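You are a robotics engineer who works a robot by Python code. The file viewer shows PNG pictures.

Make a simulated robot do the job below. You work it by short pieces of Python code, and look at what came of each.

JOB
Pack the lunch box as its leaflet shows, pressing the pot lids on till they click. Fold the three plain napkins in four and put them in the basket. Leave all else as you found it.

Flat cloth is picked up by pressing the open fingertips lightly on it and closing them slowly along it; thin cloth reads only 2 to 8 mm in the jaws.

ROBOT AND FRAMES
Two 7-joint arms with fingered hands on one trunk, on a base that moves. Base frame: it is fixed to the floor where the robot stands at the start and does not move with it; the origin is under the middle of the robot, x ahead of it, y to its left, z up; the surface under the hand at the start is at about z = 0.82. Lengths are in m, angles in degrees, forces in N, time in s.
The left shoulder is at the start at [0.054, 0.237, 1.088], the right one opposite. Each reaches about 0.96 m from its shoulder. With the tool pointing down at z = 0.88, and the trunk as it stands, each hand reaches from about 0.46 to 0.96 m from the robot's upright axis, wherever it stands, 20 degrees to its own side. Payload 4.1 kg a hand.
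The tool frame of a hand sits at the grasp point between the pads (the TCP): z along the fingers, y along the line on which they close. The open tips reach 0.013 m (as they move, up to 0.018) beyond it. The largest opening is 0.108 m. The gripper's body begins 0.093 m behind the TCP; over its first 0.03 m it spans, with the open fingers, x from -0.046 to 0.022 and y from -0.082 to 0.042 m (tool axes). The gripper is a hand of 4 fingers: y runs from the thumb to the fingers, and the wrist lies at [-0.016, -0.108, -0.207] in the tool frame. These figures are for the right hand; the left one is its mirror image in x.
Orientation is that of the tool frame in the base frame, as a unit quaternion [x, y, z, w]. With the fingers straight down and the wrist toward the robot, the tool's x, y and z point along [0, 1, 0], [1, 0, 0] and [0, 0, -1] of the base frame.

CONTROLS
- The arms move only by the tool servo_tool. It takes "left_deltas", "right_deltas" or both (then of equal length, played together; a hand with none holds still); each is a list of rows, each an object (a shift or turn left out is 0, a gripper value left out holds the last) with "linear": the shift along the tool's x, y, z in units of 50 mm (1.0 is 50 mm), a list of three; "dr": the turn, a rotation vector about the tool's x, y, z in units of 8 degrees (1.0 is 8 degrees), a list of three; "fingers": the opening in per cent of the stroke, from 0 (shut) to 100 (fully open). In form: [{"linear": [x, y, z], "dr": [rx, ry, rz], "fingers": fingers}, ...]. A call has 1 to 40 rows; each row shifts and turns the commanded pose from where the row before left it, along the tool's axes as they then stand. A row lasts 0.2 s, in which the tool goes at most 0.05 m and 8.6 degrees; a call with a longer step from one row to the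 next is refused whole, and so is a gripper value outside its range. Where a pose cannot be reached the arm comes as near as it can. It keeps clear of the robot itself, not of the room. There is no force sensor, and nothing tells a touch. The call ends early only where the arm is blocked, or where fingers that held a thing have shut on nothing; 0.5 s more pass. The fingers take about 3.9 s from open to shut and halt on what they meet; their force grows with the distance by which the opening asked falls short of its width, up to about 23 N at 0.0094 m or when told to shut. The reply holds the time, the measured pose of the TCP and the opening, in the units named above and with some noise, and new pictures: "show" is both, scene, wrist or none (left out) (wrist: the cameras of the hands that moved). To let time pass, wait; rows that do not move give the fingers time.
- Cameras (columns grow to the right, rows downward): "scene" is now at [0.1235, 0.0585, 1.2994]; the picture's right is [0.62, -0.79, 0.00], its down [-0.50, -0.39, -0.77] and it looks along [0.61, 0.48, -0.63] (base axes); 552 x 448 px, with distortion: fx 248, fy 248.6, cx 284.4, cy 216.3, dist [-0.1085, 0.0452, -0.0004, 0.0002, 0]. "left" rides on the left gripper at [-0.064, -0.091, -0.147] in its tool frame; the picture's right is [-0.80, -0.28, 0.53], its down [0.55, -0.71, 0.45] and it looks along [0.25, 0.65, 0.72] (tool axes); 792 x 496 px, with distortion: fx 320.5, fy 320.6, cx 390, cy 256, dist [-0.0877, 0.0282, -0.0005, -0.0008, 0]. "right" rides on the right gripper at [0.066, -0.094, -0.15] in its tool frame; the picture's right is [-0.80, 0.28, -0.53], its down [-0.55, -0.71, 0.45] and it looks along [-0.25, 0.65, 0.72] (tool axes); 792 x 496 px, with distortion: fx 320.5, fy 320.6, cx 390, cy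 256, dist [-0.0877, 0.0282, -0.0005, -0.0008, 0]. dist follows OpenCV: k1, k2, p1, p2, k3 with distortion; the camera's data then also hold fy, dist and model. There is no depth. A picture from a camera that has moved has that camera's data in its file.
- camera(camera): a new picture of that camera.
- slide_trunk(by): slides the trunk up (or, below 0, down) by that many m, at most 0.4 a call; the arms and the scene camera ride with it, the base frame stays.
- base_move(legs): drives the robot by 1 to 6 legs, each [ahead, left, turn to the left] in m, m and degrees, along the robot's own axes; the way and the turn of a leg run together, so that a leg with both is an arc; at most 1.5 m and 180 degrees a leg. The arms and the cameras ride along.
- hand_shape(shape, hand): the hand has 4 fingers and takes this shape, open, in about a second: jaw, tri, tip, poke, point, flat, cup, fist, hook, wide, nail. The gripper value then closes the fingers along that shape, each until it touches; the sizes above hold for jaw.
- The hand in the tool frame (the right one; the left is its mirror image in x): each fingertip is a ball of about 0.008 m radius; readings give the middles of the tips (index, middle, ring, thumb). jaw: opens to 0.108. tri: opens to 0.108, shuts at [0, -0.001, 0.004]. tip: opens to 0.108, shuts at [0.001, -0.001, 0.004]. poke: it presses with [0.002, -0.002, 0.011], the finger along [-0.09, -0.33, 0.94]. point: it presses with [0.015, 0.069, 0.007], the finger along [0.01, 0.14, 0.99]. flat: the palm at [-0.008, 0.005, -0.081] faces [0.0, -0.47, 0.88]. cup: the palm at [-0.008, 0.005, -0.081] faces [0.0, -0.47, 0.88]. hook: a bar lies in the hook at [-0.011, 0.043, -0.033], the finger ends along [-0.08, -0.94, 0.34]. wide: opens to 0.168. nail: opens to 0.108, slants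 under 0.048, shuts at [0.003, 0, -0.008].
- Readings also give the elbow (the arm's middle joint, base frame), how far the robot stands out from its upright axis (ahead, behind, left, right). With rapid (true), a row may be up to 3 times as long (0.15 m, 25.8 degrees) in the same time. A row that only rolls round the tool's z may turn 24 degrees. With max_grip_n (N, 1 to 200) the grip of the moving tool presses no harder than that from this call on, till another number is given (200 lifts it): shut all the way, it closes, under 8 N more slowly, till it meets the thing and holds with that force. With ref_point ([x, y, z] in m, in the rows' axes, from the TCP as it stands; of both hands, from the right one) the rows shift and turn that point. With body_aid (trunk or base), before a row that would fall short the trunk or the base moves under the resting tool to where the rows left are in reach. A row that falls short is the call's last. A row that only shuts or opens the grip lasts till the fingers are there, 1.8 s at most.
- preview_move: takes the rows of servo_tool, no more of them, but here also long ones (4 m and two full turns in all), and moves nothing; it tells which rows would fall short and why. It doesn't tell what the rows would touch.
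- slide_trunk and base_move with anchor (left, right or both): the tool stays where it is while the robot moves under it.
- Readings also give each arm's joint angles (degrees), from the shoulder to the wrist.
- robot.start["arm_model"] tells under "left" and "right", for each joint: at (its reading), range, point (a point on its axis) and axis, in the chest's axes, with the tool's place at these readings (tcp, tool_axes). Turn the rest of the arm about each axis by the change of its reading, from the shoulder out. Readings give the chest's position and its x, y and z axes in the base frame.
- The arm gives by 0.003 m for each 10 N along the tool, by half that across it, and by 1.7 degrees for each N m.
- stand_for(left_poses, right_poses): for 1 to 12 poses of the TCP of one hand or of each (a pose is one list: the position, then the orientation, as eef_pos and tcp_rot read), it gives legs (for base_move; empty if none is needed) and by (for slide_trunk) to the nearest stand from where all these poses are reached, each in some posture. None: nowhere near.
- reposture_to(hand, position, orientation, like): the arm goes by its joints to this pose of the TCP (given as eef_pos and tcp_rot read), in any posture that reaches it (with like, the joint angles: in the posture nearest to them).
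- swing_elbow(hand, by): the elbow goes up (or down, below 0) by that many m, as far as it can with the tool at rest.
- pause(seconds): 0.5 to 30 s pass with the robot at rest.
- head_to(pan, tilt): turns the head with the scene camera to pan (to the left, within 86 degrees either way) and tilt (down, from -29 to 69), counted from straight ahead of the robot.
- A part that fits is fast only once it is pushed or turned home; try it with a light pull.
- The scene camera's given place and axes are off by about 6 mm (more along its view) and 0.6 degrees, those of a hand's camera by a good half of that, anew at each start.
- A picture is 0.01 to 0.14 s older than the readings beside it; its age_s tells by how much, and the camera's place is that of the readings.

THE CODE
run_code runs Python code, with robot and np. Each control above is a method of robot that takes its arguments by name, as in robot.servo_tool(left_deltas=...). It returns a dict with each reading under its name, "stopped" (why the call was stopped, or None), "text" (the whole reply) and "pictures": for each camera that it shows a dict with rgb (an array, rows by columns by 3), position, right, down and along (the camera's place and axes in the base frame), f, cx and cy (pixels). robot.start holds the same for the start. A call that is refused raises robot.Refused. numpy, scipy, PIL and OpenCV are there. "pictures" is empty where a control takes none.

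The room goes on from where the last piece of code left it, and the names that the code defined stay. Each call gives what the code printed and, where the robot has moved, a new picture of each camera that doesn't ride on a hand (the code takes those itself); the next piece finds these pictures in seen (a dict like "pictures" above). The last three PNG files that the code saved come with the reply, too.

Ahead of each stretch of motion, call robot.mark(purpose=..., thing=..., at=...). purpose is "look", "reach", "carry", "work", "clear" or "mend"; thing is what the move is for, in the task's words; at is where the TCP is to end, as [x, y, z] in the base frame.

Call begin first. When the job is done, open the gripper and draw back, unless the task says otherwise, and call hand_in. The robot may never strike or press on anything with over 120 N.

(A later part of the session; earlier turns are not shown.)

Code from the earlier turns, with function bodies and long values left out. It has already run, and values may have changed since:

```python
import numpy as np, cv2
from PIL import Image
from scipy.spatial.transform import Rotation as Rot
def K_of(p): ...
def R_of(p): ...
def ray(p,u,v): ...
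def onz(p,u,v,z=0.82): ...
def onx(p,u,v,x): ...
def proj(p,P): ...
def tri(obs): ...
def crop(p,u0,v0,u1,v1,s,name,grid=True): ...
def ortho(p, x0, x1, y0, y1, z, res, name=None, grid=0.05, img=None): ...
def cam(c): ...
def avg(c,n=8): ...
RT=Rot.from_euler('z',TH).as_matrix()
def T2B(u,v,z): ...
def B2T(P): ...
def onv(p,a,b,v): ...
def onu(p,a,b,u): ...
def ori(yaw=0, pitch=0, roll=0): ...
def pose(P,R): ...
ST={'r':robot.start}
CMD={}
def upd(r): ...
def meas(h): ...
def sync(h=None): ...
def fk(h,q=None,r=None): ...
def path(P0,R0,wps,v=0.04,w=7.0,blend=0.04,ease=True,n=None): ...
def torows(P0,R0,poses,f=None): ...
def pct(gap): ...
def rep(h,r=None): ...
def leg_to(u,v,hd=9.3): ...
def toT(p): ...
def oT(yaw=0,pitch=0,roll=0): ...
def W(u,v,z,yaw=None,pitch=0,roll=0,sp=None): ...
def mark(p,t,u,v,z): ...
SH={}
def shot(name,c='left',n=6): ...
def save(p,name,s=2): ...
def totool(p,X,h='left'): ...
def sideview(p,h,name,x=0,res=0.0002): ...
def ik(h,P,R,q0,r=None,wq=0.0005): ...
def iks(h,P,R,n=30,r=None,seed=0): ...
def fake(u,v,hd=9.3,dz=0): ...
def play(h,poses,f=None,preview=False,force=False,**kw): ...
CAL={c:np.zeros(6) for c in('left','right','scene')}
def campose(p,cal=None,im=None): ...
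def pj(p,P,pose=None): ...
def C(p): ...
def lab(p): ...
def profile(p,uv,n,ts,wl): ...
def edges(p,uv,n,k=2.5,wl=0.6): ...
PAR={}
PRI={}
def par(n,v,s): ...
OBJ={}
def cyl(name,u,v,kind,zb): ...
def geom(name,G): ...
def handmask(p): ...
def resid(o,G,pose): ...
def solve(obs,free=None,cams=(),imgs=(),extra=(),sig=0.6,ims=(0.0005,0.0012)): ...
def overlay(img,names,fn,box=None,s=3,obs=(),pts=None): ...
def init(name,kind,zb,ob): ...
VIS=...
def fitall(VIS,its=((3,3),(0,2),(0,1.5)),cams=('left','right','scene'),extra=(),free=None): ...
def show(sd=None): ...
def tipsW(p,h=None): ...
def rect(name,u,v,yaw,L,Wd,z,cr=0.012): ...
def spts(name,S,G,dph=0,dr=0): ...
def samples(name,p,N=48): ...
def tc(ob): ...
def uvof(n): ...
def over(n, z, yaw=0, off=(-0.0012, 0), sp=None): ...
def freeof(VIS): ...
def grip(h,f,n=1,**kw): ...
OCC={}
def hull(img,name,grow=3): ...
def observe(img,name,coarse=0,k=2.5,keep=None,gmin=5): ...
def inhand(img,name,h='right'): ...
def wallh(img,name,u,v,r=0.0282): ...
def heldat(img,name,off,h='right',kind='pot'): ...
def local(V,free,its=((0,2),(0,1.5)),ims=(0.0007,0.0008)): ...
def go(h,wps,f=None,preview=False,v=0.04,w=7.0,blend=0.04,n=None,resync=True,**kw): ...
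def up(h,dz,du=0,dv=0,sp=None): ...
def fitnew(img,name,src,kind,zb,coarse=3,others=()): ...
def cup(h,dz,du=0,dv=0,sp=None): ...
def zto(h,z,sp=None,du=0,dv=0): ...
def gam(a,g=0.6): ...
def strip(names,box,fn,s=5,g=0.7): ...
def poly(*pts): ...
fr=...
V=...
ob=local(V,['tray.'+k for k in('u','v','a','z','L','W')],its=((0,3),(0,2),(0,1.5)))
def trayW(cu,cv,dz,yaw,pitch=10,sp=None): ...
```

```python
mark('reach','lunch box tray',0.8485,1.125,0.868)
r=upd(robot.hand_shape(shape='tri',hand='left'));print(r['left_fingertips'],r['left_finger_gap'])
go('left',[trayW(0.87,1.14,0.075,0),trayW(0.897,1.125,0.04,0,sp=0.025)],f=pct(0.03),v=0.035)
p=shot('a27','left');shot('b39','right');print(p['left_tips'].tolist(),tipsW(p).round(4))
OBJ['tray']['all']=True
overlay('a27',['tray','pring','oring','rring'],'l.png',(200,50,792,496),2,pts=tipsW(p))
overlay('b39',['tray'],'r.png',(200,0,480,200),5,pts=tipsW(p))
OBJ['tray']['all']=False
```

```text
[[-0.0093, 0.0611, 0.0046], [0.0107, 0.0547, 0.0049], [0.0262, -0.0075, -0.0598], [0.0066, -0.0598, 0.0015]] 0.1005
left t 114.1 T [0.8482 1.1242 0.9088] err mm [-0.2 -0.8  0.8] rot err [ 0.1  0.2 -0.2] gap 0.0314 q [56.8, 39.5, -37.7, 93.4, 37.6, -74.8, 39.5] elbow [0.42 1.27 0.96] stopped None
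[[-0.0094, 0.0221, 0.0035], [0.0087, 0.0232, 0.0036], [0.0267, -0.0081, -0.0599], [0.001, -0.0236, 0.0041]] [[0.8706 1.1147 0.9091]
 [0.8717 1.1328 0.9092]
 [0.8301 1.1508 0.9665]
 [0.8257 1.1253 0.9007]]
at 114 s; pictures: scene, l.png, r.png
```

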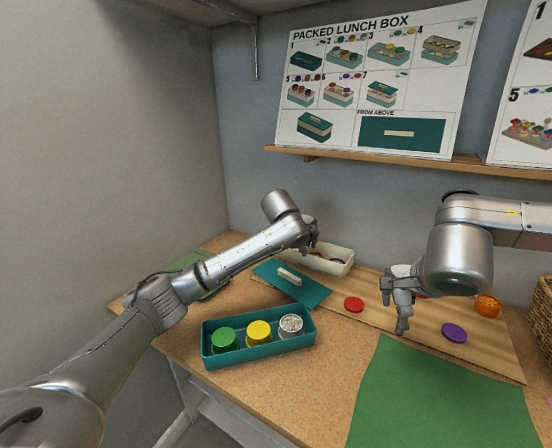

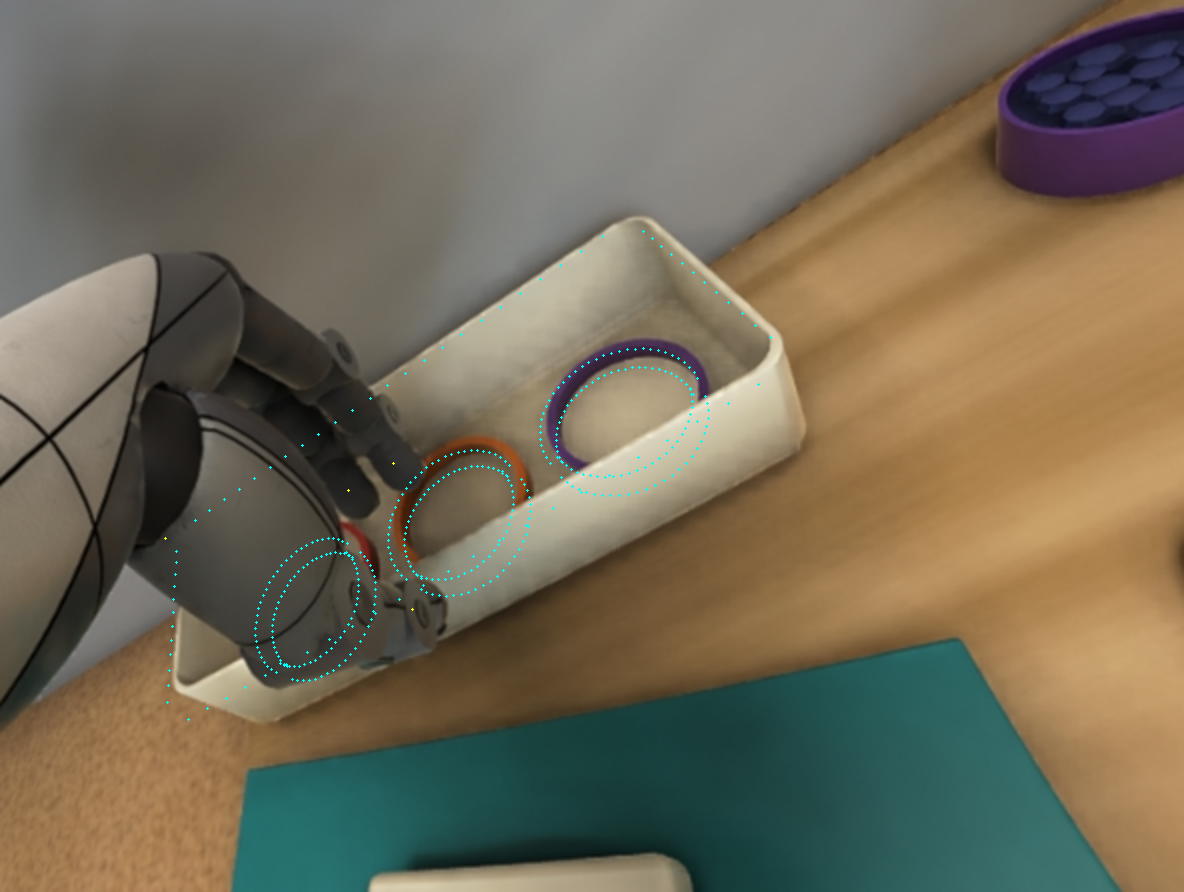

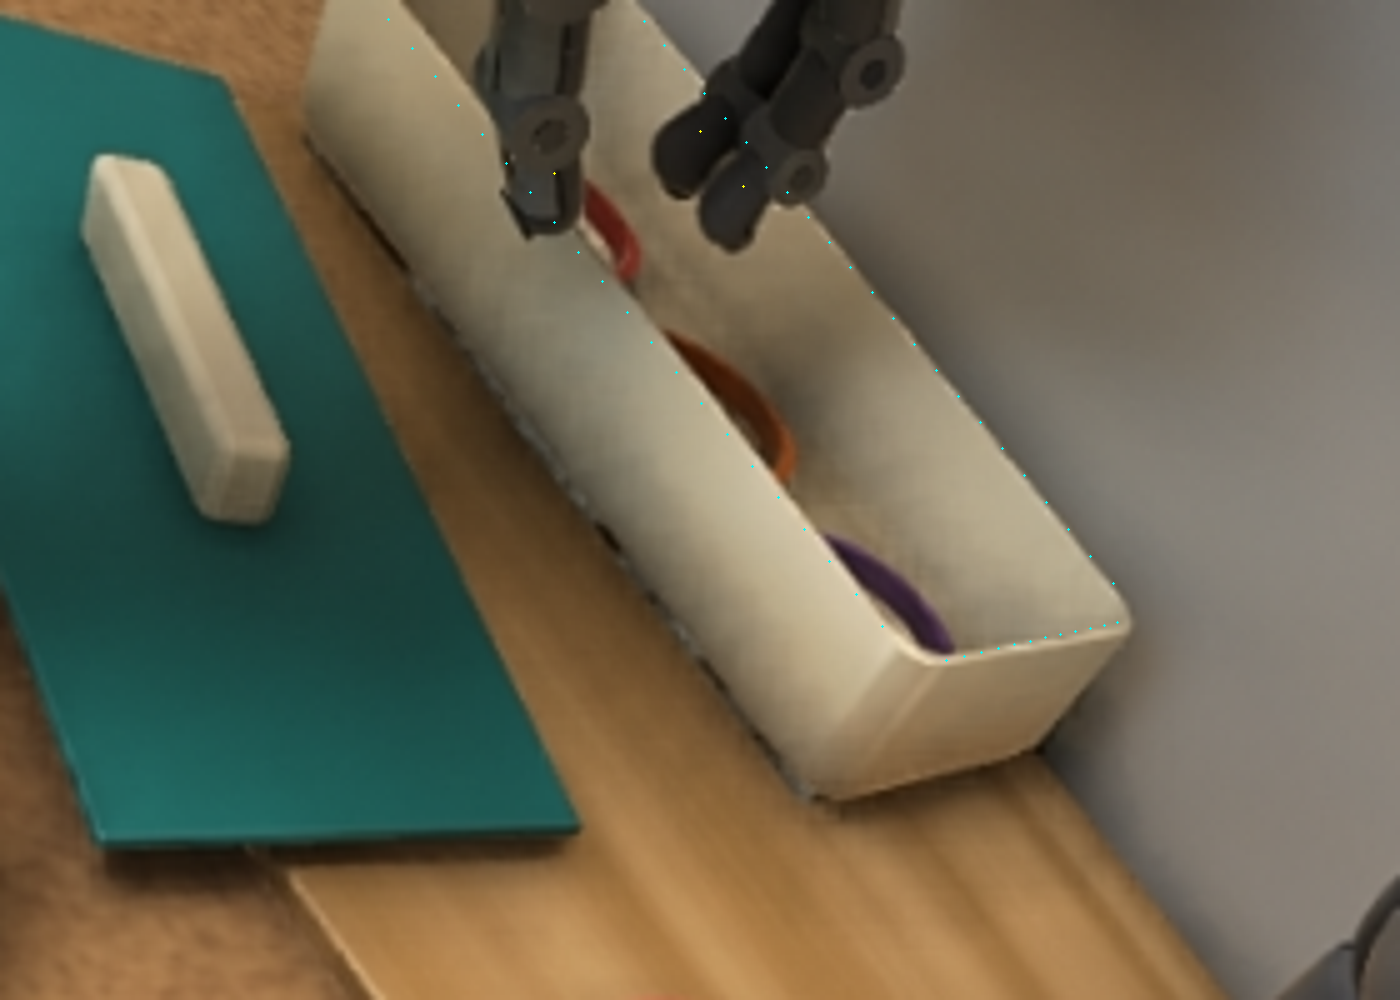

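```python
OCC['a27']=[poly((400,330),(583,228),(600,280),(420,380))]
OCC['a13']=[]
VIS2={k:list(v) for k,v in VIS.items() if k not in('s4','s6','b5','b4')}
VIS2['a27']=['pring','oring','purple','tray','cover']
VIS2['a3']+=['pring','oring','rring','tray','cover'];VIS2['a2']+=['tray','cover'];VIS2['a1']+=['cover']
VIS2['b12']=['pring','oring','tray','yellow'];VIS2['b7']+=['tray','cover'];VIS2['b38']=['tray','rlid','cover'];VIS2['b6']+=['pring','oring','cover']
VIS2['b20']=['glid','purple'];VIS2['b16']=['white','rlid'];VIS2['b31']=['plid','ylid']
BK=(dict(PAR),{k:v.copy() for k,v in CAL.items()},{i:SH[i].get('im',np.zeros(6)).copy() for i in SH})
ob=[o for o in[observe('a27',n,7,2.5) for n in['pring','oring','purple']] if o];solve(ob,[],(),['a27'],ims=(0.004,0.004));print(SH['a27']['im'].round(4))
obs,sd,sdc=fitall(VIS2,its=((0,2),(0,1.5)),free=freeof(VIS2),cams=('left','right'))
for c in CAL: print(c,(CAL[c][:3]*1000).round(1),np.degrees(CAL[c][3:]).round(2))
for i in VIS2: print(i,(SH[i]['im'][:3]*1000).round(1),np.degrees(SH[i]['im'][3:]).round(2),np.median(np.abs(np.concatenate([resid(o,PAR,None) for o in obs if o['img']==i]))).round(2))
print({k:round(float(PAR[k]-BK[0][k])*1000,1) for k in PAR if abs(PAR[k]-BK[0][k])>0.0007})
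print(ST['r']['robot x, y, heading'],ST['r']['chest position'],ST['r']['chest axes'])
overlay('a27',VIS2['a27'],'l.png',(200,0,792,496),2,obs,pts=tipsW(SH['a27']))
```

```text
[-0.0033  0.0033  0.0006 -0.0062  0.0027  0.0131]
left [-2.4  0.8 -6.4] [-0.53 -0.11 -0.32]
right [-1.1 -0.1  7.3] [0.17 0.19 0.35]
scene [3.2 5.7 1. ] [-0.1   0.28  0.62]
b1 [0.1 0.4 0.5] [ 0.03  0.   -0.  ] 0.18
b2 [ 0.3  0.5 -0.3] [ 0.04  0.02 -0.  ] 0.13
a2 [ 0.2 -1.   0.7] [ 0.13 -0.1  -0.15] 0.14
a3 [ 0.3 -0.7  0.1] [ 0.03 -0.07 -0.12] 0.12
a1 [ 2.3 -2.9  1.4] [ 0.25  0.1  -0.25] 0.12
b3 [-0.6  0.4 -0.1] [0.03 0.02 0.04] 0.14
b6 [ 0.5  0.2 -0.2] [ 0.04 -0.03 -0.06] 0.14
b7 [-0.6  0.4  0.8] [ 0.01 -0.06  0.05] 0.13
b8 [-0.   0.5 -0.2] [0.03 0.01 0.01] 0.15
a4 [-0.3 -0.2  0.1] [-0.04 -0.01 -0.11] 0.11
a27 [-0.7  1.3 -0.4] [-0.12  0.09  0.29] 0.35
b12 [ 0.9 -0.5 -0.2] [-0.   -0.04 -0.04] 0.11
b38 [ 0.2 -0.4 -0.1] [-0.08 -0.    0.01] 0.55
b20 [-0.1 -0.6  0.1] [-0.03  0.   -0.01] 0.17
b16 [ 0.3 -0.1 -0.1] [-0.   -0.02  0.  ] 0.13
b31 [-0.6 -0.9 -0.4] [-0.05  0.05 -0.01] 0.09
{'big.h': -0.7, 'yellow.u': 2.4, 'purple.u': 2.2, 'red.u': 2.1, 'green.u': 2.1, 'orange.u': 2.0, 'white.u': 2.3, 'rlid.u': 2.4, 'glid.u': 2.2, 'plid.u': 2.1, 'ylid.u': 2.1, 'ylid.v': 0.8, 'wring.u': 2.1, 'yring.u': 2.0, 'gring.u': 1.9, 'tray.a': -3.4, 'tray.W': 3.2, 'cover.u': 2.8, 'cover.v': 1.2, 'cover.a': 3.4, 'green2.u': 2.0, 'g8.u': 1.9, 'pring.u': 3.3, 'oring.u': 3.5, 'rring.u': 2.7, 'rring.v': 0.9}
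[-0.0391, 0.8035, 18.9] [-0.0339, 0.8073, 1.0797] [[0.9446, 0.3282, -0.0047], [-0.3282, 0.9446, -0.0003], [0.0043, 0.0018, 1.0]]
at 114 s; pictures: l.png
```

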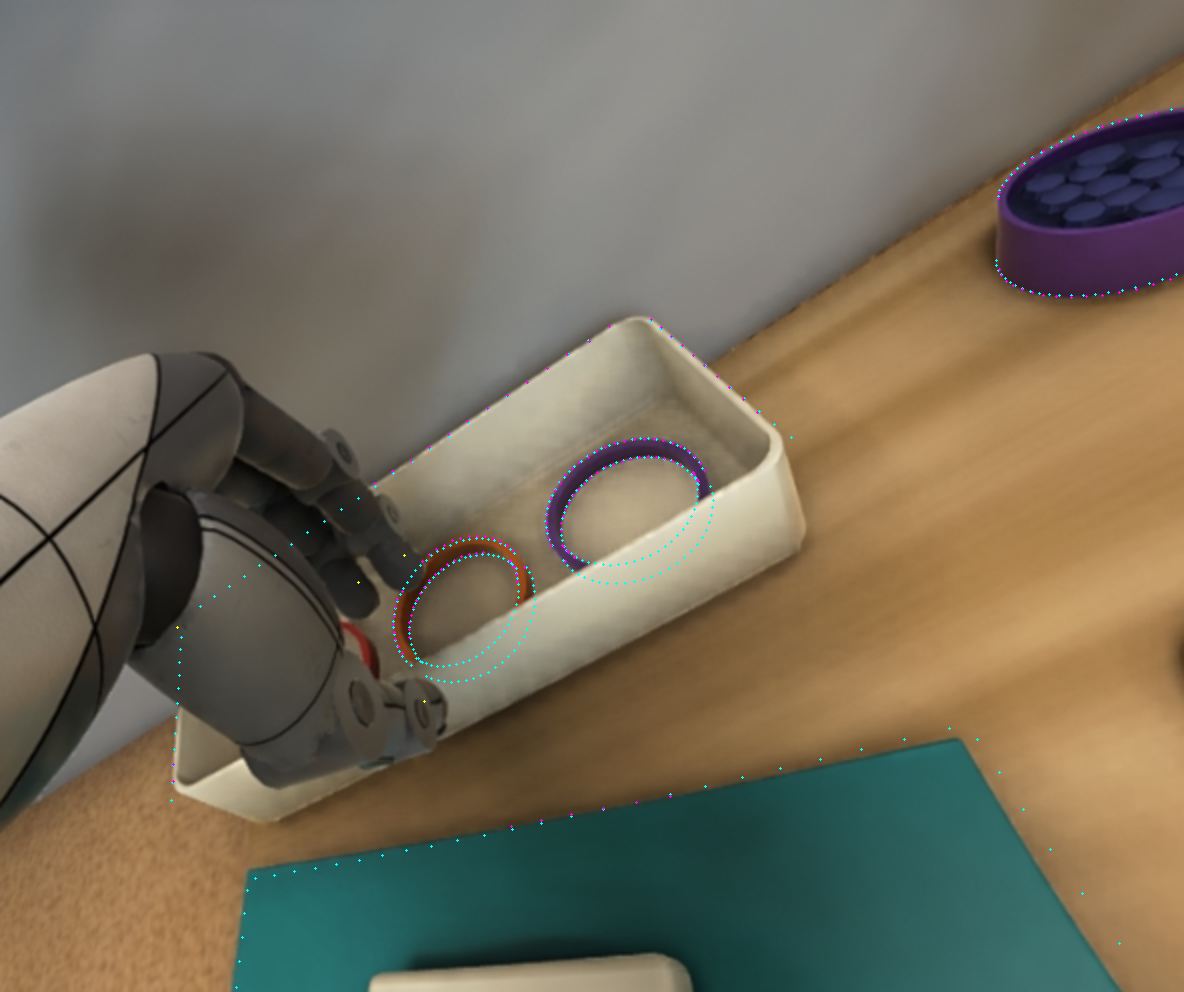

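```python
PAR.update(BK[0]);CAL.update({k:v.copy() for k,v in BK[1].items()})
for i in BK[2]: SH[i]['im']=BK[2][i].copy()
for i in('a27','b38','b39','a26'): SH[i]['im']=np.zeros(6)
shot('s10','scene')
def clone(n,m):
    OBJ[m]=dict(OBJ[n])
    for k in list(PAR):
        if k.startswith(n+'.'): par(m+k[len(n):],PAR[k],0.02 if k[-1] in'uva' else 0.001)
names=['purple','red','orange','rlid','plid','pring','oring','rring','tray','cover']
for n in names: clone(n,n+'N')
OCC['a27']=[poly((400,330),(583,228),(600,280),(420,380))];OCC['a26']=OCC['a3']
V={'a26':['wrim','rlidN','purpleN','pringN','oringN','rringN','trayN','coverN'],'b38':['wrim','rlidN','trayN','coverN'],'a27':['pringN','oringN','purpleN','trayN','coverN'],'s9':['wrim','plidN','orangeN','rlidN']}
fr=[n+'N'+k for n in names if n!='red' for k in('.u','.v')]+['trayN.a','coverN.a']
for co,k in((6,2.5),(2,2),(0,1.5)):
    ob=[o for o in[observe(i,n,co,k) for i in V for n in V[i]] if o];sd,_=solve(ob,fr,(),list(V),ims=(0.0007,0.001))
for i in V: print(i,(SH[i]['im'][:3]*1000).round(1),np.degrees(SH[i]['im'][3:]).round(2),[(o['name'],len(o['S']),float(np.median(np.abs(resid(o,PAR,None))).round(2))) for o in ob if o['img']==i])
print({k:(round(float(PAR[k]),4),round(float(PAR[k]-PAR[k.replace('N','')])*1000,1)) for k in fr})
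overlay('a27',V['a27'],'l.png',(200,0,792,496),2,ob,pts=tipsW(SH['a27']))
```

```text
a26 [-0.7 -0.7  0.9] [-0.01  0.02  0.04] [('wrim', 96, 0.17), ('rlidN', 48, 0.1), ('purpleN', 33, 0.22), ('pringN', 26, 0.19), ('oringN', 30, 0.09), ('rringN', 32, 0.17), ('trayN', 35, 0.13), ('coverN', 52, 0.19)]
b38 [-0.8 -0.6  1.2] [ 0.    0.01 -0.07] [('wrim', 96, 0.1), ('rlidN', 48, 0.14), ('trayN', 23, 0.1), ('coverN', 63, 0.1)]
a27 [-1.4  0.2 -0.7] [0.03 0.06 0.04] [('pringN', 56, 0.14), ('oringN', 47, 0.17), ('purpleN', 30, 0.09), ('trayN', 27, 0.12), ('coverN', 35, 0.14)]
s9 [0.2 0.2 0.1] [ 0.   -0.   -0.01] [('wrim', 93, 0.55), ('plidN', 48, 0.13), ('orangeN', 48, 0.15), ('rlidN', 48, 0.11)]
{'purpleN.u': (0.8945, -2.5), 'purpleN.v': (0.8585, -1.9), 'orangeN.u': (0.8962, -0.5), 'orangeN.v': (0.6221, 1.3), 'rlidN.u': (0.7555, -1.8), 'rlidN.v': (0.9425, 1.8), 'plidN.u': (0.7727, -4.1), 'plidN.v': (0.7024, 1.5), 'pringN.u': (0.8976, 0.6), 'pringN.v': (1.0434, -3.8), 'oringN.u': (0.9004, 3.2), 'oringN.v': (1.121, -4.1), 'rringN.u': (0.9025, 5.6), 'rringN.v': (1.1996, -3.4), 'trayN.u': (0.9004, 3.3), 'trayN.v': (1.1211, -3.8), 'coverN.u': (0.7616, 4.0), 'coverN.v': (1.1436, 2.0), 'trayN.a': (1.5379, -31.0), 'coverN.a': (1.3175, -31.7)}
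at 114 s; pictures: l.png
```

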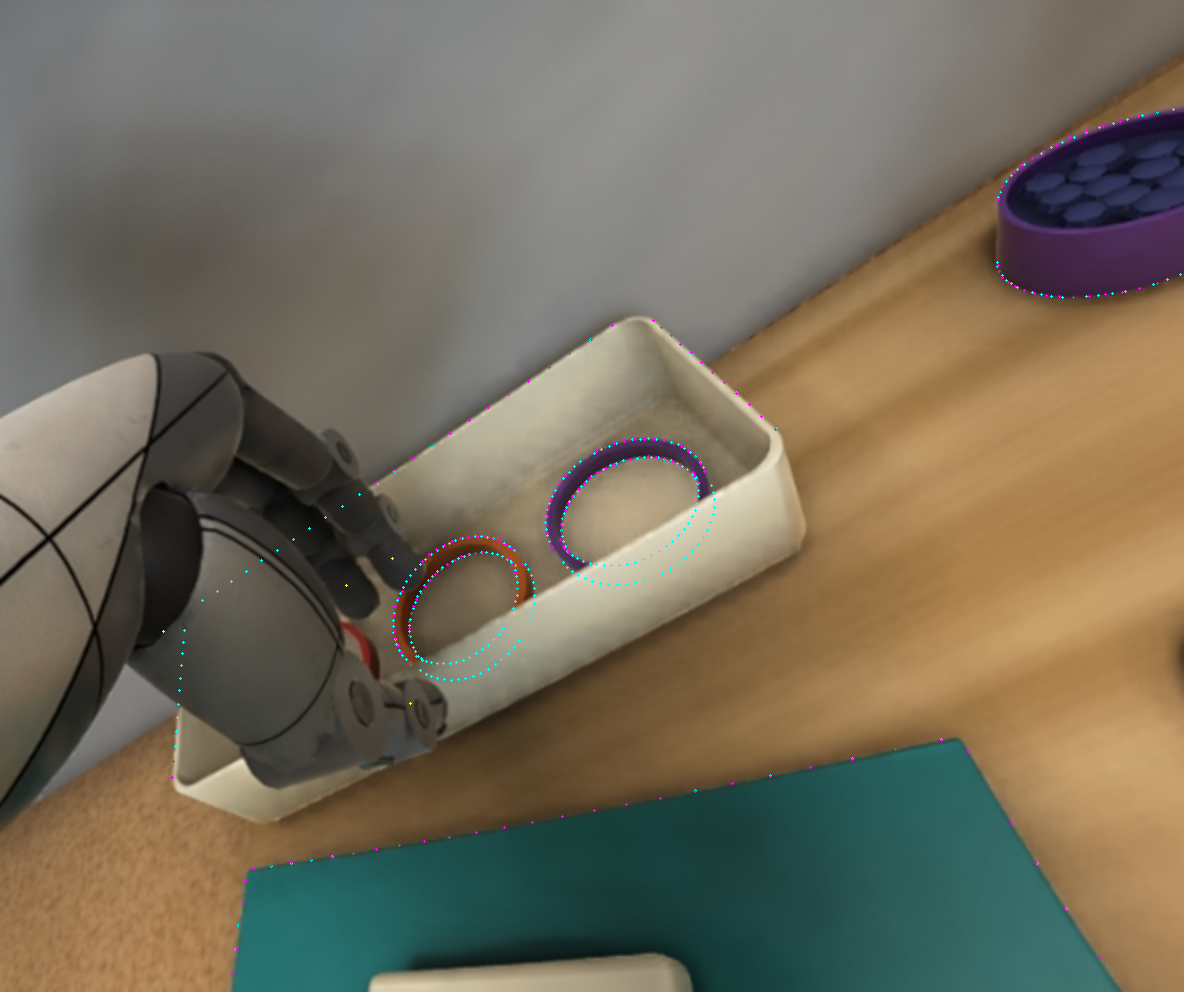

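```python
mark('reach','lunch box tray',0.852,1.1227,0.868)
go('left',[trayW(0.9006,1.1211,0,-1.9)],v=0.015)
grip('left',0,max_grip_n=23)
p=shot('a28','left');shot('b40','right')
OBJ['trayN']['all']=True
overlay('a28',['trayN','pringN','oringN'],'l.png',(200,50,792,496),2,pts=tipsW(p))
overlay('b40',['trayN'],'r.png',(200,0,480,200),5,pts=tipsW(p))
OBJ['trayN']['all']=False
```

```text
left t 115.3 T [0.8524 1.1229 0.8673] err mm [ 0.3  0.2 -0.7] rot err [-0.2 -0.3  0.3] gap 0.0314 q [53.5, 38.2, -38.7, 91.6, 35.5, -69.7, 38.1] elbow [0.41 1.27 0.94] stopped None
left t 117.2 T [0.8525 1.1228 0.8673] err mm [ 0.4  0.1 -0.7] rot err [-0.2 -0.3  0.3] gap 0.0 q [53.6, 38.2, -38.7, 91.6, 35.5, -69.8, 38.1] elbow [0.41 1.27 0.94] stopped None
[[-0.0089, 0.0037, 0.004], [0.0089, 0.0041, 0.0045], [0.0261, -0.0069, -0.0624], [-0.0013, -0.0091, 0.0032]]
at 117 s; pictures: scene, l.png, r.png
```

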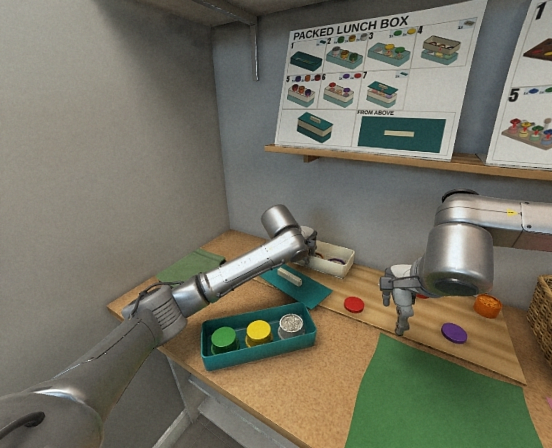

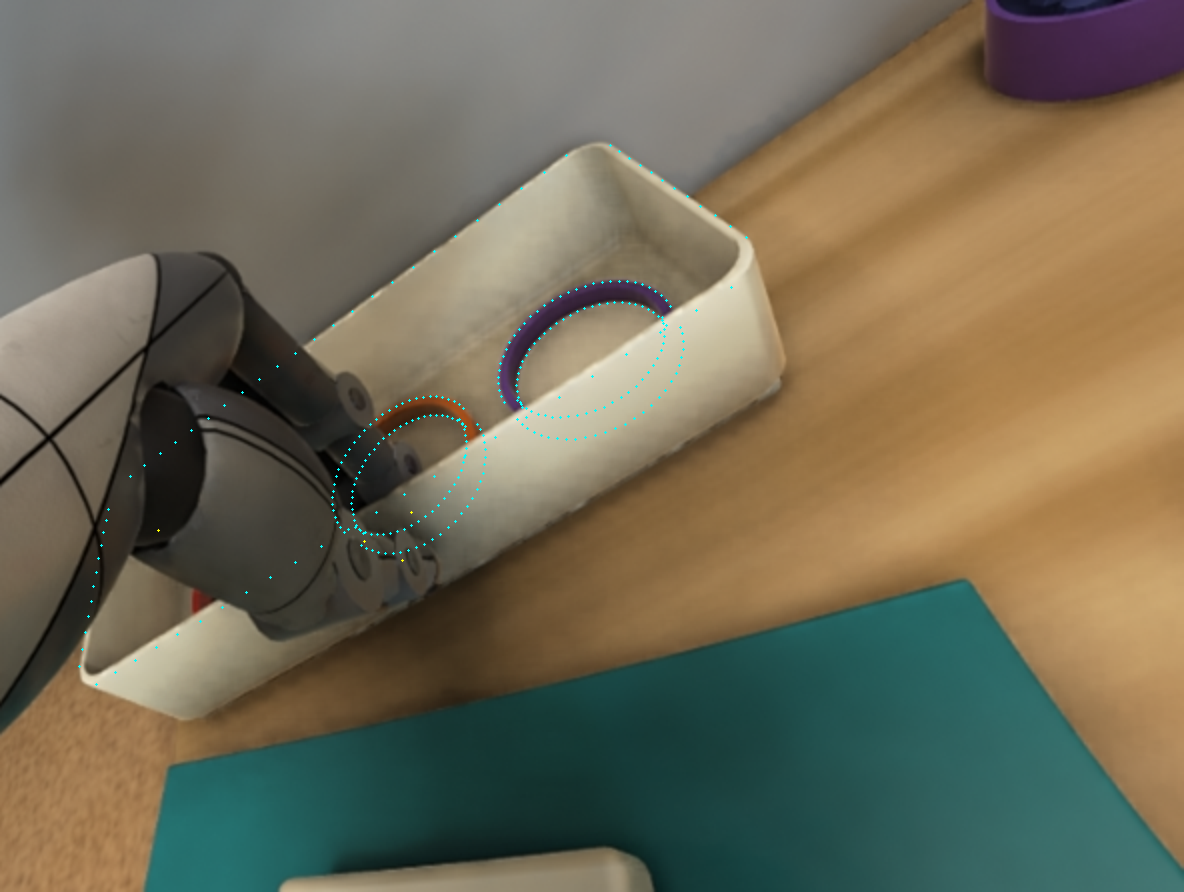

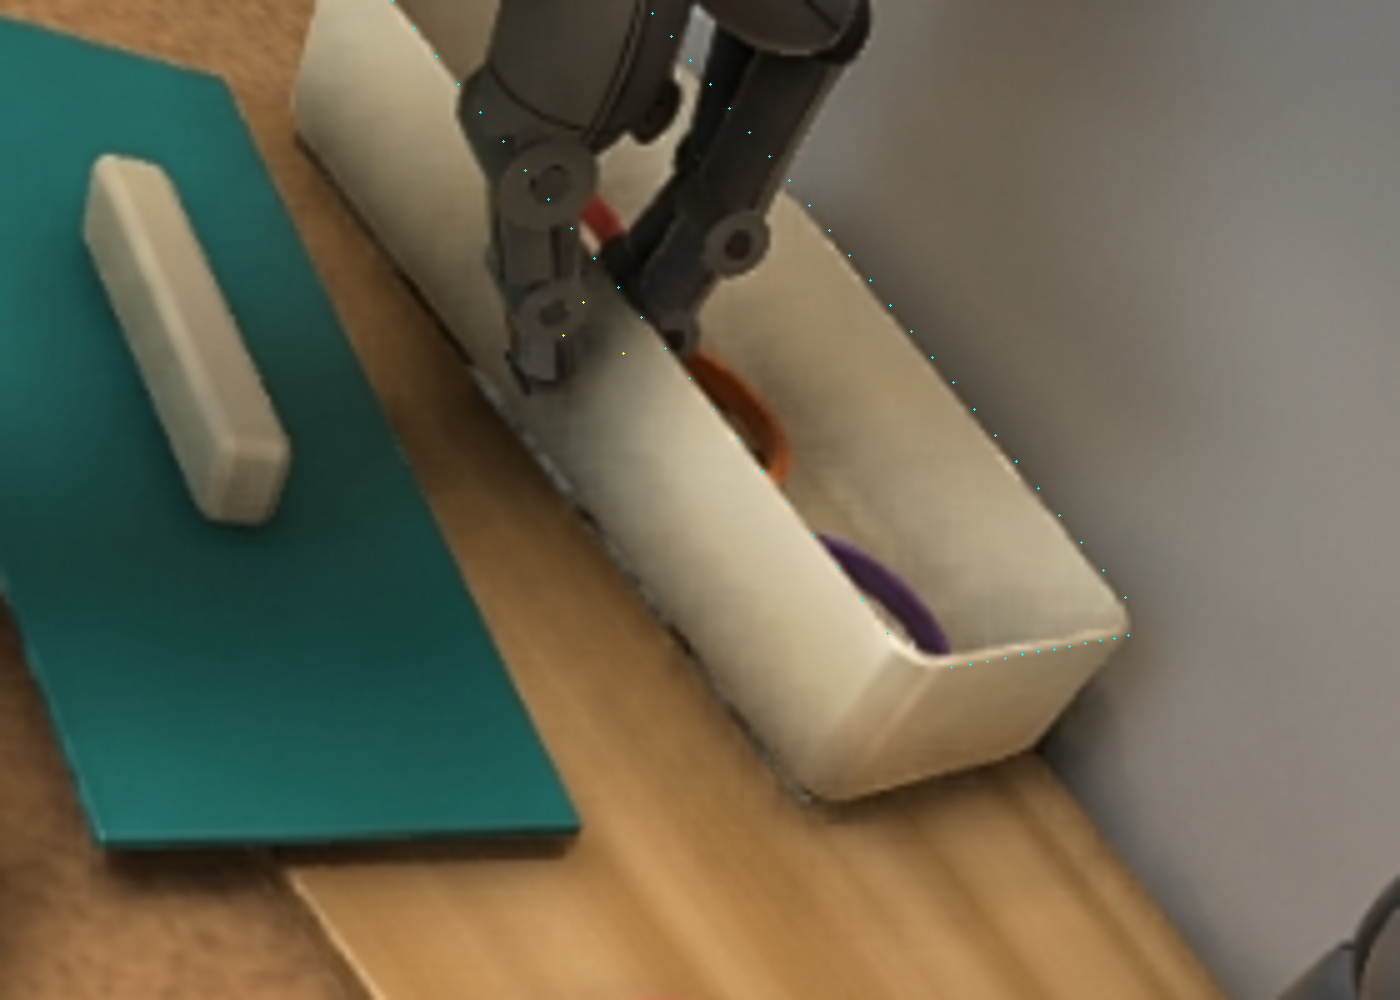

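```python
mark('carry','lunch box tray',0.578,1.140,0.904)
go('left',[up('left',0.012,0,sp=0.006),up('left',0.035,-0.008,sp=0.012)],blend=0.004)
p=shot('a29','left');shot('b41','right');print(p['left_tips'].tolist())
a=overlay('a28',[],None,(220,100,620,430),2);b=overlay('a29',[],None,(220,100,620,430),2);Image.fromarray(np.hstack([a,b])).save('l.png')
overlay('b41',[],'r.png',(200,0,480,200),4)
```

```text
left t 118.7 T [0.845  1.123  0.9021] err mm [ 0.5  0.2 -0.2] rot err [0.1 0.1 0. ] gap 0.0 q [55.5, 39.6, -37.2, 94.3, 37.8, -73.7, 38.4] elbow [0.42 1.28 0.95] stopped None
[[-0.0108, 0.0039, 0.0042], [0.009, 0.0042, 0.0037], [0.0267, -0.0039, -0.0711], [-0.0013, -0.0091, 0.0032]]
at 119 s; pictures: scene, l.png, r.png
```

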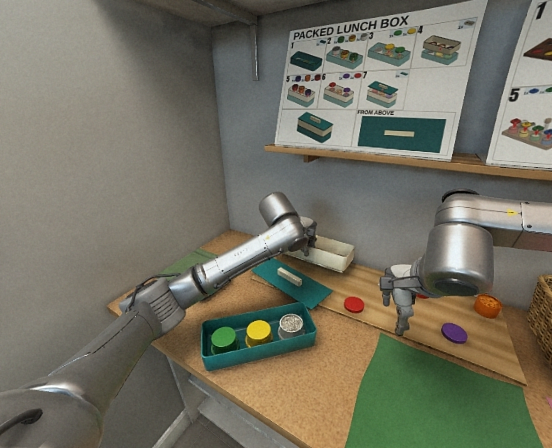

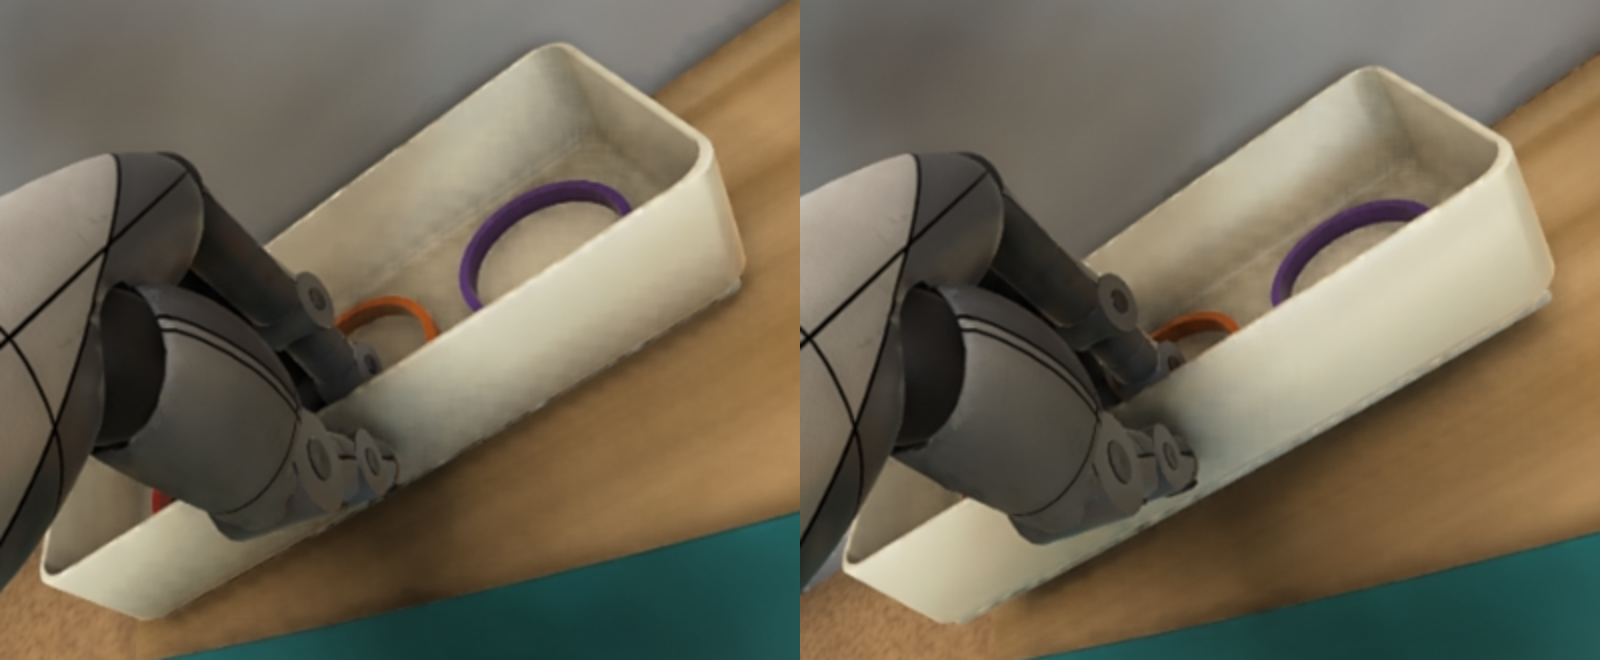

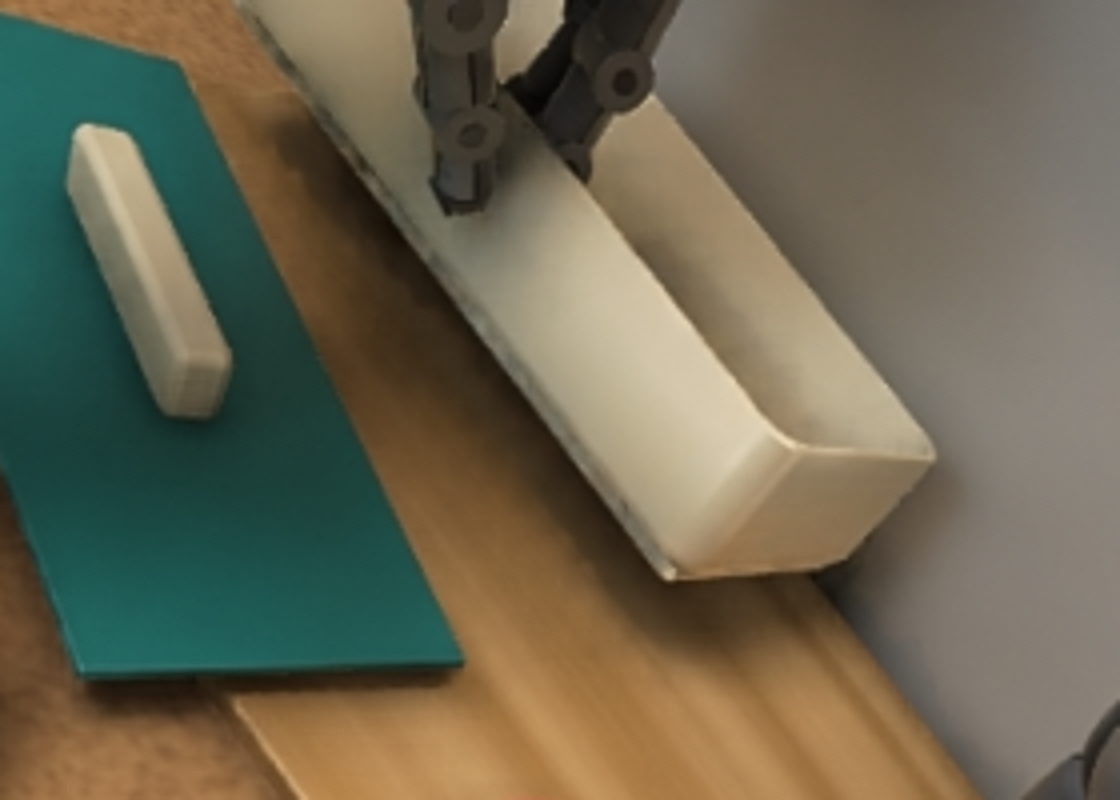

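```python
_samples2,_spts2=samples,spts
def rigid(name,P,R):
    rv=R.as_rotvec() if isinstance(R,Rot) else Rot.from_matrix(R).as_rotvec()
    OBJ[name]=dict(kind='rigid',R0=Rot.from_rotvec(rv),model='tray')
    for k,x,s in(('u',P[0],.02),('v',P[1],.02),('z',P[2],.02),('rx',0,.2),('ry',0,.2),('rz',0,.2)): par(name+'.'+k,x,s)
def rpose(name,G=None):
    G=G or PAR;return np.array([G[name+'.'+k] for k in'uvz']),Rot.from_rotvec([G[name+'.r'+k] for k in'xyz'])*OBJ[name]['R0']
def rfree(name): return [name+'.'+k for k in('u','v','z','rx','ry','rz')]
def side_pts(side,L,Wd,z,n,cr):
    h=L if side%2==0 else Wd;t=np.linspace(-h+cr,h-cr,n);o=np.ones(n)
    P=[np.c_[t,-Wd*o],np.c_[L*o,t],np.c_[-t,Wd*o],np.c_[-L*o,-t]][side];T=[(1,0),(0,1),(-1,0),(0,-1)][side]
    return np.c_[P,z*o,T[0]*o,T[1]*o,0*o]
HT=0.0473
def samples(name,p,N=48):
    if OBJ[name]['kind']!='rigid': return _samples2(name,p,N)
    P,R=rpose(name);o=R.inv().apply(campose(p)[0]-P);S=[]
    for side in range(4):
        nrm=[(0,-1),(1,0),(0,1),(-1,0)][side];dist=o[:2]@nrm-(0.05 if side%2==0 else 0.125);n=24 if side%2==0 else 12
        if OBJ[name]['model']=='cover':
            S.append(side_pts(side,0.1249,0.0503,0.0 if dist>0.02 else 0.0025,n,0.004));continue
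        if dist<0: S.append(side_pts(side,0.1249,0.05,HT,n,0.012))
        if dist>0.02:
            S.append(side_pts(side,0.122,0.047,HT,n,0.012))
            if dist/max(o[2],1e-3)<0.55: S.append(side_pts(side,0.1249,0.05,0,n,0.012))
    if OBJ[name]['model']=='tray':
        ph=np.linspace(0,2*np.pi,40,endpoint=False);rad=np.c_[np.cos(ph),np.sin(ph)]
        for cx in OBJ[name].get('rings',(-0.078,0,0.078)):
            f=rad@(o[:2]-[cx,0])
            for r_,top in((0.032,f<=0.032),(0.0282,f>=0.0282)):
                Q=np.c_[rad*r_+[cx,0],np.where(top,0.0103,0.0029)];X=Q+(o-Q)*((HT-Q[:,2])/(o[2]-Q[:,2]))[:,None]
                ok=(np.abs(X[:,0])<0.119)&(np.abs(X[:,1])<0.044)
                S.append(np.c_[Q,-rad[:,1],rad[:,0],0*ph][ok])
    return np.concatenate(S)
def spts(name,S,G,dph=0,dr=0):
    if OBJ[name]['kind']!='rigid': return _spts2(name,S,G,dph,dr)
    P,R=rpose(name,G);return P+R.apply(S[:,:3]+S[:,3:]*dph*0.1)
def rrep(name):
    P,R=rpose(name);e=R.as_euler('ZYX',degrees=True);print(name,P.round(4),'yaw %.2f pitch(long, + = red end down) %.2f roll(+ = gripped side up) %.2f'%tuple(e))
def handpose(img,h): p=SH[img];return p[h+'_P'],Rot.from_matrix(p[h+'_R'])
rigid('T28',[0.8995,1.1211,0.8315],Rot.from_euler('z',88.3,degrees=True))
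OCC['a28']=[poly((360,220),(415,270),(420,350),(330,380),(300,300))]
ob=local({'a28':['T28','coverN','purpleN']},rfree('T28'),its=((0,3),(0,2),(0,1.5)));rrep('T28')
P,R=rpose('T28');Rt=Rot.from_rotvec(R.apply([1,0,0])*np.radians(10));piv=SH['a28']['left_P']-[0.003,0,0.007]
rigid('T29',Rt.apply(P-piv)+piv+SH['a29']['left_P']-SH['a28']['left_P'],Rt*R)
OCC['a29']=OCC['a28'];OCC['b41']=[poly((295,0),(372,0),(350,48),(305,58))]
ob=local({'a29':['T29','coverN'],'b41':['T29','coverN','wrim','rlidN']},rfree('T29'),its=((0,4),(0,3),(0,2),(0,1.5)));rrep('T29')
overlay('a29',['T29'],'l.png',(220,100,620,430),3,ob);overlay('b41',['T29'],'r.png',(200,0,480,200),4,ob)
```

```text
a28 [-2.1  0.2 -0. ] [0.01 0.03 0.01] [('T28', 95, 0.16), ('coverN', 29, 0.16), ('purpleN', 26, 0.15)]
{'T28.u': (0.8985, 0.0004), 'T28.v': (1.1215, 0.0002), 'T28.z': (0.8314, 0.0003), 'T28.rx': (-0.0023, 0.0042), 'T28.ry': (0.0017, 0.0028), 'T28.rz': (-0.0057, 0.0047)}
T28 [0.8985 1.1215 0.8314] yaw 87.97 pitch(long, + = red end down) 0.14 roll(+ = gripped side up) 0.09
a29 [-2.2  0.  -0.6] [0.01 0.04 0.02] [('T29', 79, 0.23), ('coverN', 31, 0.13)]
b41 [-1.1 -0.   1.4] [-0.    0.02 -0.02] [('T29', 36, 0.28), ('coverN', 62, 0.16), ('wrim', 96, 0.11), ('rlidN', 47, 0.21)]
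{'T29.u': (0.8876, 0.0004), 'T29.v': (1.1211, 0.0002), 'T29.z': (0.8601, 0.0003), 'T29.rx': (0.0134, 0.0031), 'T29.ry': (-0.0529, 0.0022), 'T29.rz': (-0.0013, 0.004)}
T29 [0.8876 1.1211 0.8601] yaw 87.91 pitch(long, + = red end down) -0.74 roll(+ = gripped side up) 7.09
at 119 s; pictures: l.png, r.png
```

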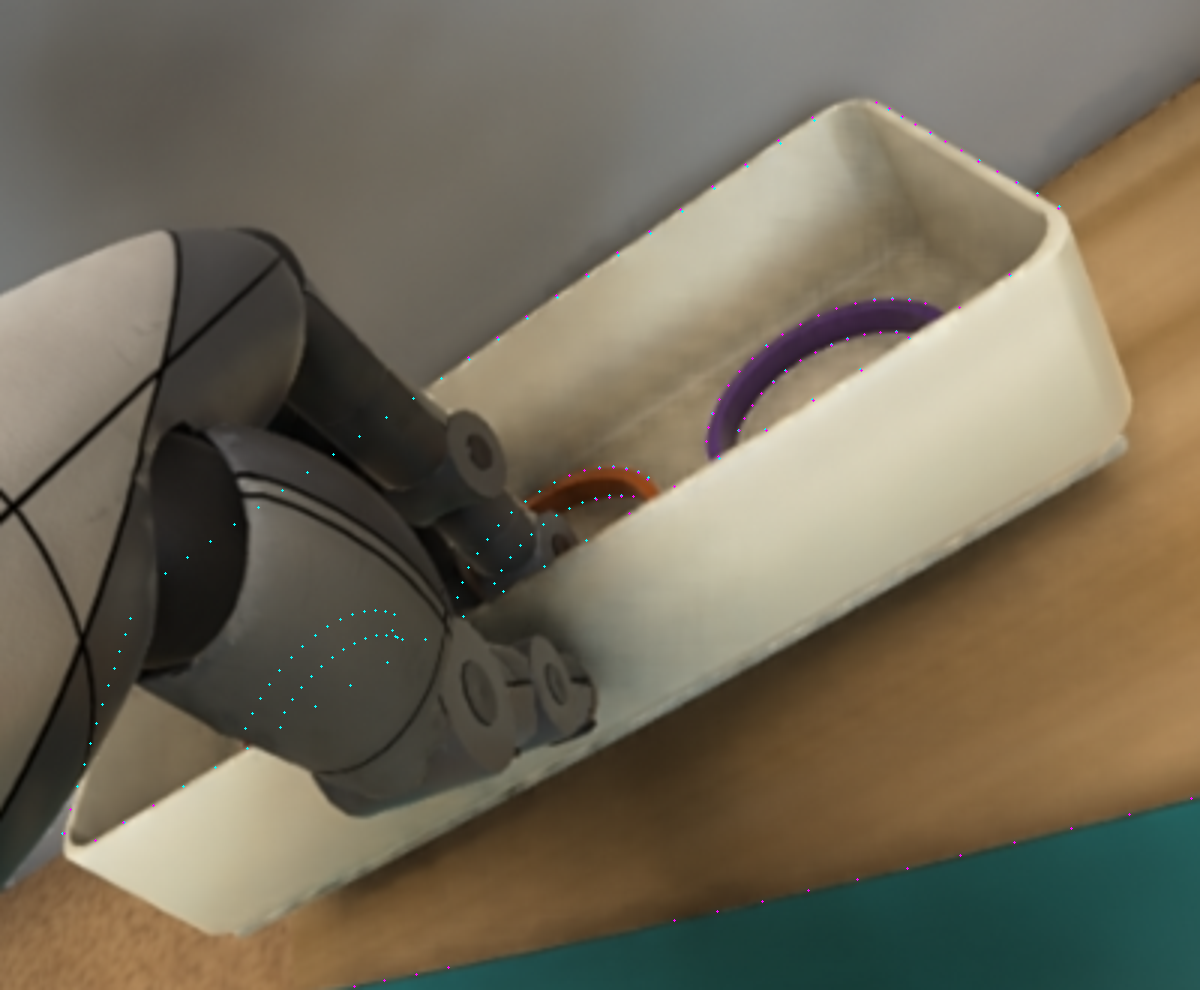

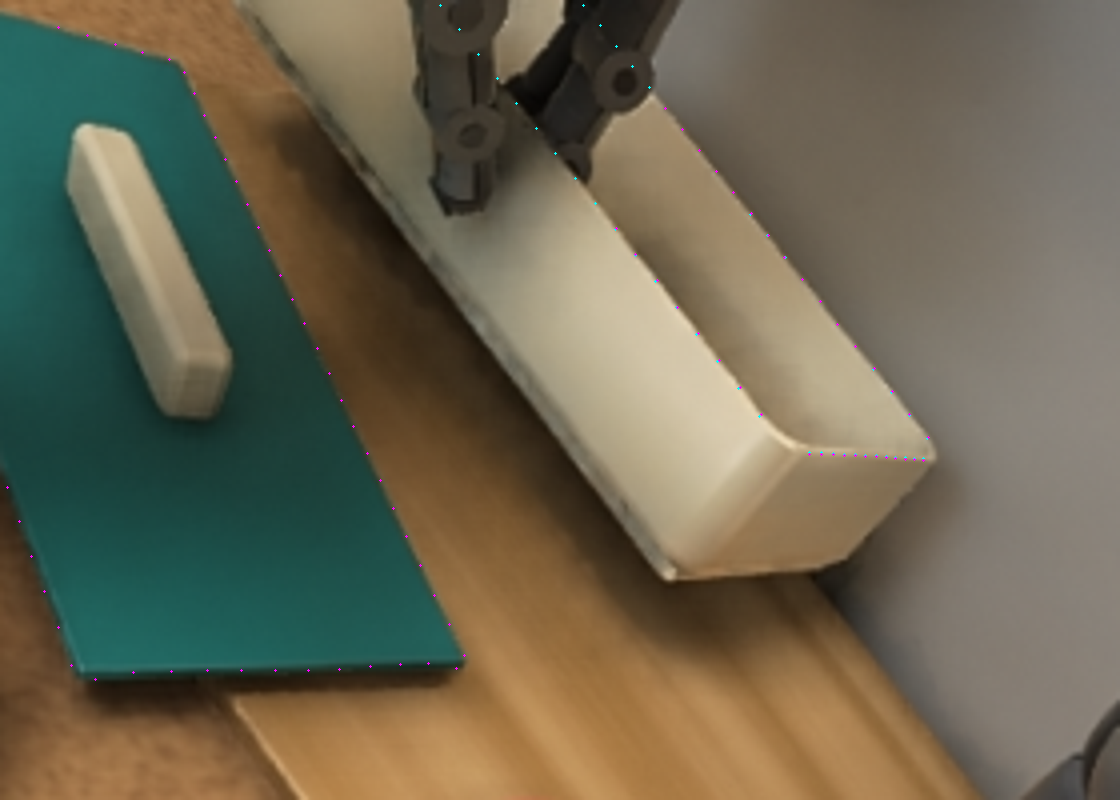

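```python
RTr=Rot.from_matrix(RT)
def grasp_of(img,name,h):
    p=SH[img];P,R=rpose(name);im=p.get('im',np.zeros(6)) if p['cam']==h else np.zeros(6)
    o=campose(p,None,np.zeros(6))[0];Ri=Rot.from_rotvec(-im[3:]);P=o+Ri.apply(P-o-im[:3]);R=Ri*R
    Ph,Rh=handpose(img,h);return Rh.inv().apply(P-Ph),Rh.inv()*R
def handfor(G,P,yaw,sp=None,R=None):
    R=Rot.from_euler('z',yaw,degrees=True) if R is None else R;Rh=R*G[1].inv();Ph=np.array(P)-Rh.apply(G[0]);return (RT@Ph,RTr*Rh,sp)
GT=grasp_of('a29','T29','left')
wps=[handfor(GT,[0.86,1.121,0.895],88),handfor(GT,[0.77,1.12,0.905],72),handfor(GT,[0.65,1.115,0.905],15),handfor(GT,[0.544,1.106,0.893],-45.17)]
r=go('left',wps+[handfor(GT,[0.544,1.106,0.865],-45.17)],v=0.035,w=6.5,preview=True)
if 'fall short' not in r['text']:
    go('left',wps,v=0.035,w=6.5)
    p=shot('a30','left');shot('b42','right');shot('s11','scene')
    Ph,Rh=handpose('a30','left');rigid('T30',Ph+Rh.apply(GT[0]),Rh*GT[1]);rrep('T30')
    OBJ['box']['all']=True
    overlay('a30',['T30','box'],'l.png',(150,50,792,496),2);overlay('b42',['T30','box'],'r.png',(0,0,400,300),3)
    OBJ['box']['all']=False
```

```text
every row is in reach
left fingertips at the last pose, as now bent (base frame): [[0.376, 1.222, 0.898], [0.393, 1.21, 0.898], [0.425, 1.224, 0.967], [0.391, 1.227, 0.895]]
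left t 123.8 T [0.5797 1.1415 0.9287] err mm [-0.3  1.1  0.2] rot err [ 0.  -0.3 -0.2] gap 0.0 q [63.2, 56.0, -39.4, 87.0, 137.9, -114.7, -82.6] elbow [0.38 1.34 1.05] stopped None
T30 [0.5438 1.1072 0.8931] yaw -45.38 pitch(long, + = red end down) -0.21 roll(+ = gripped side up) 0.19
at 124 s; pictures: scene, l.png, r.png
```

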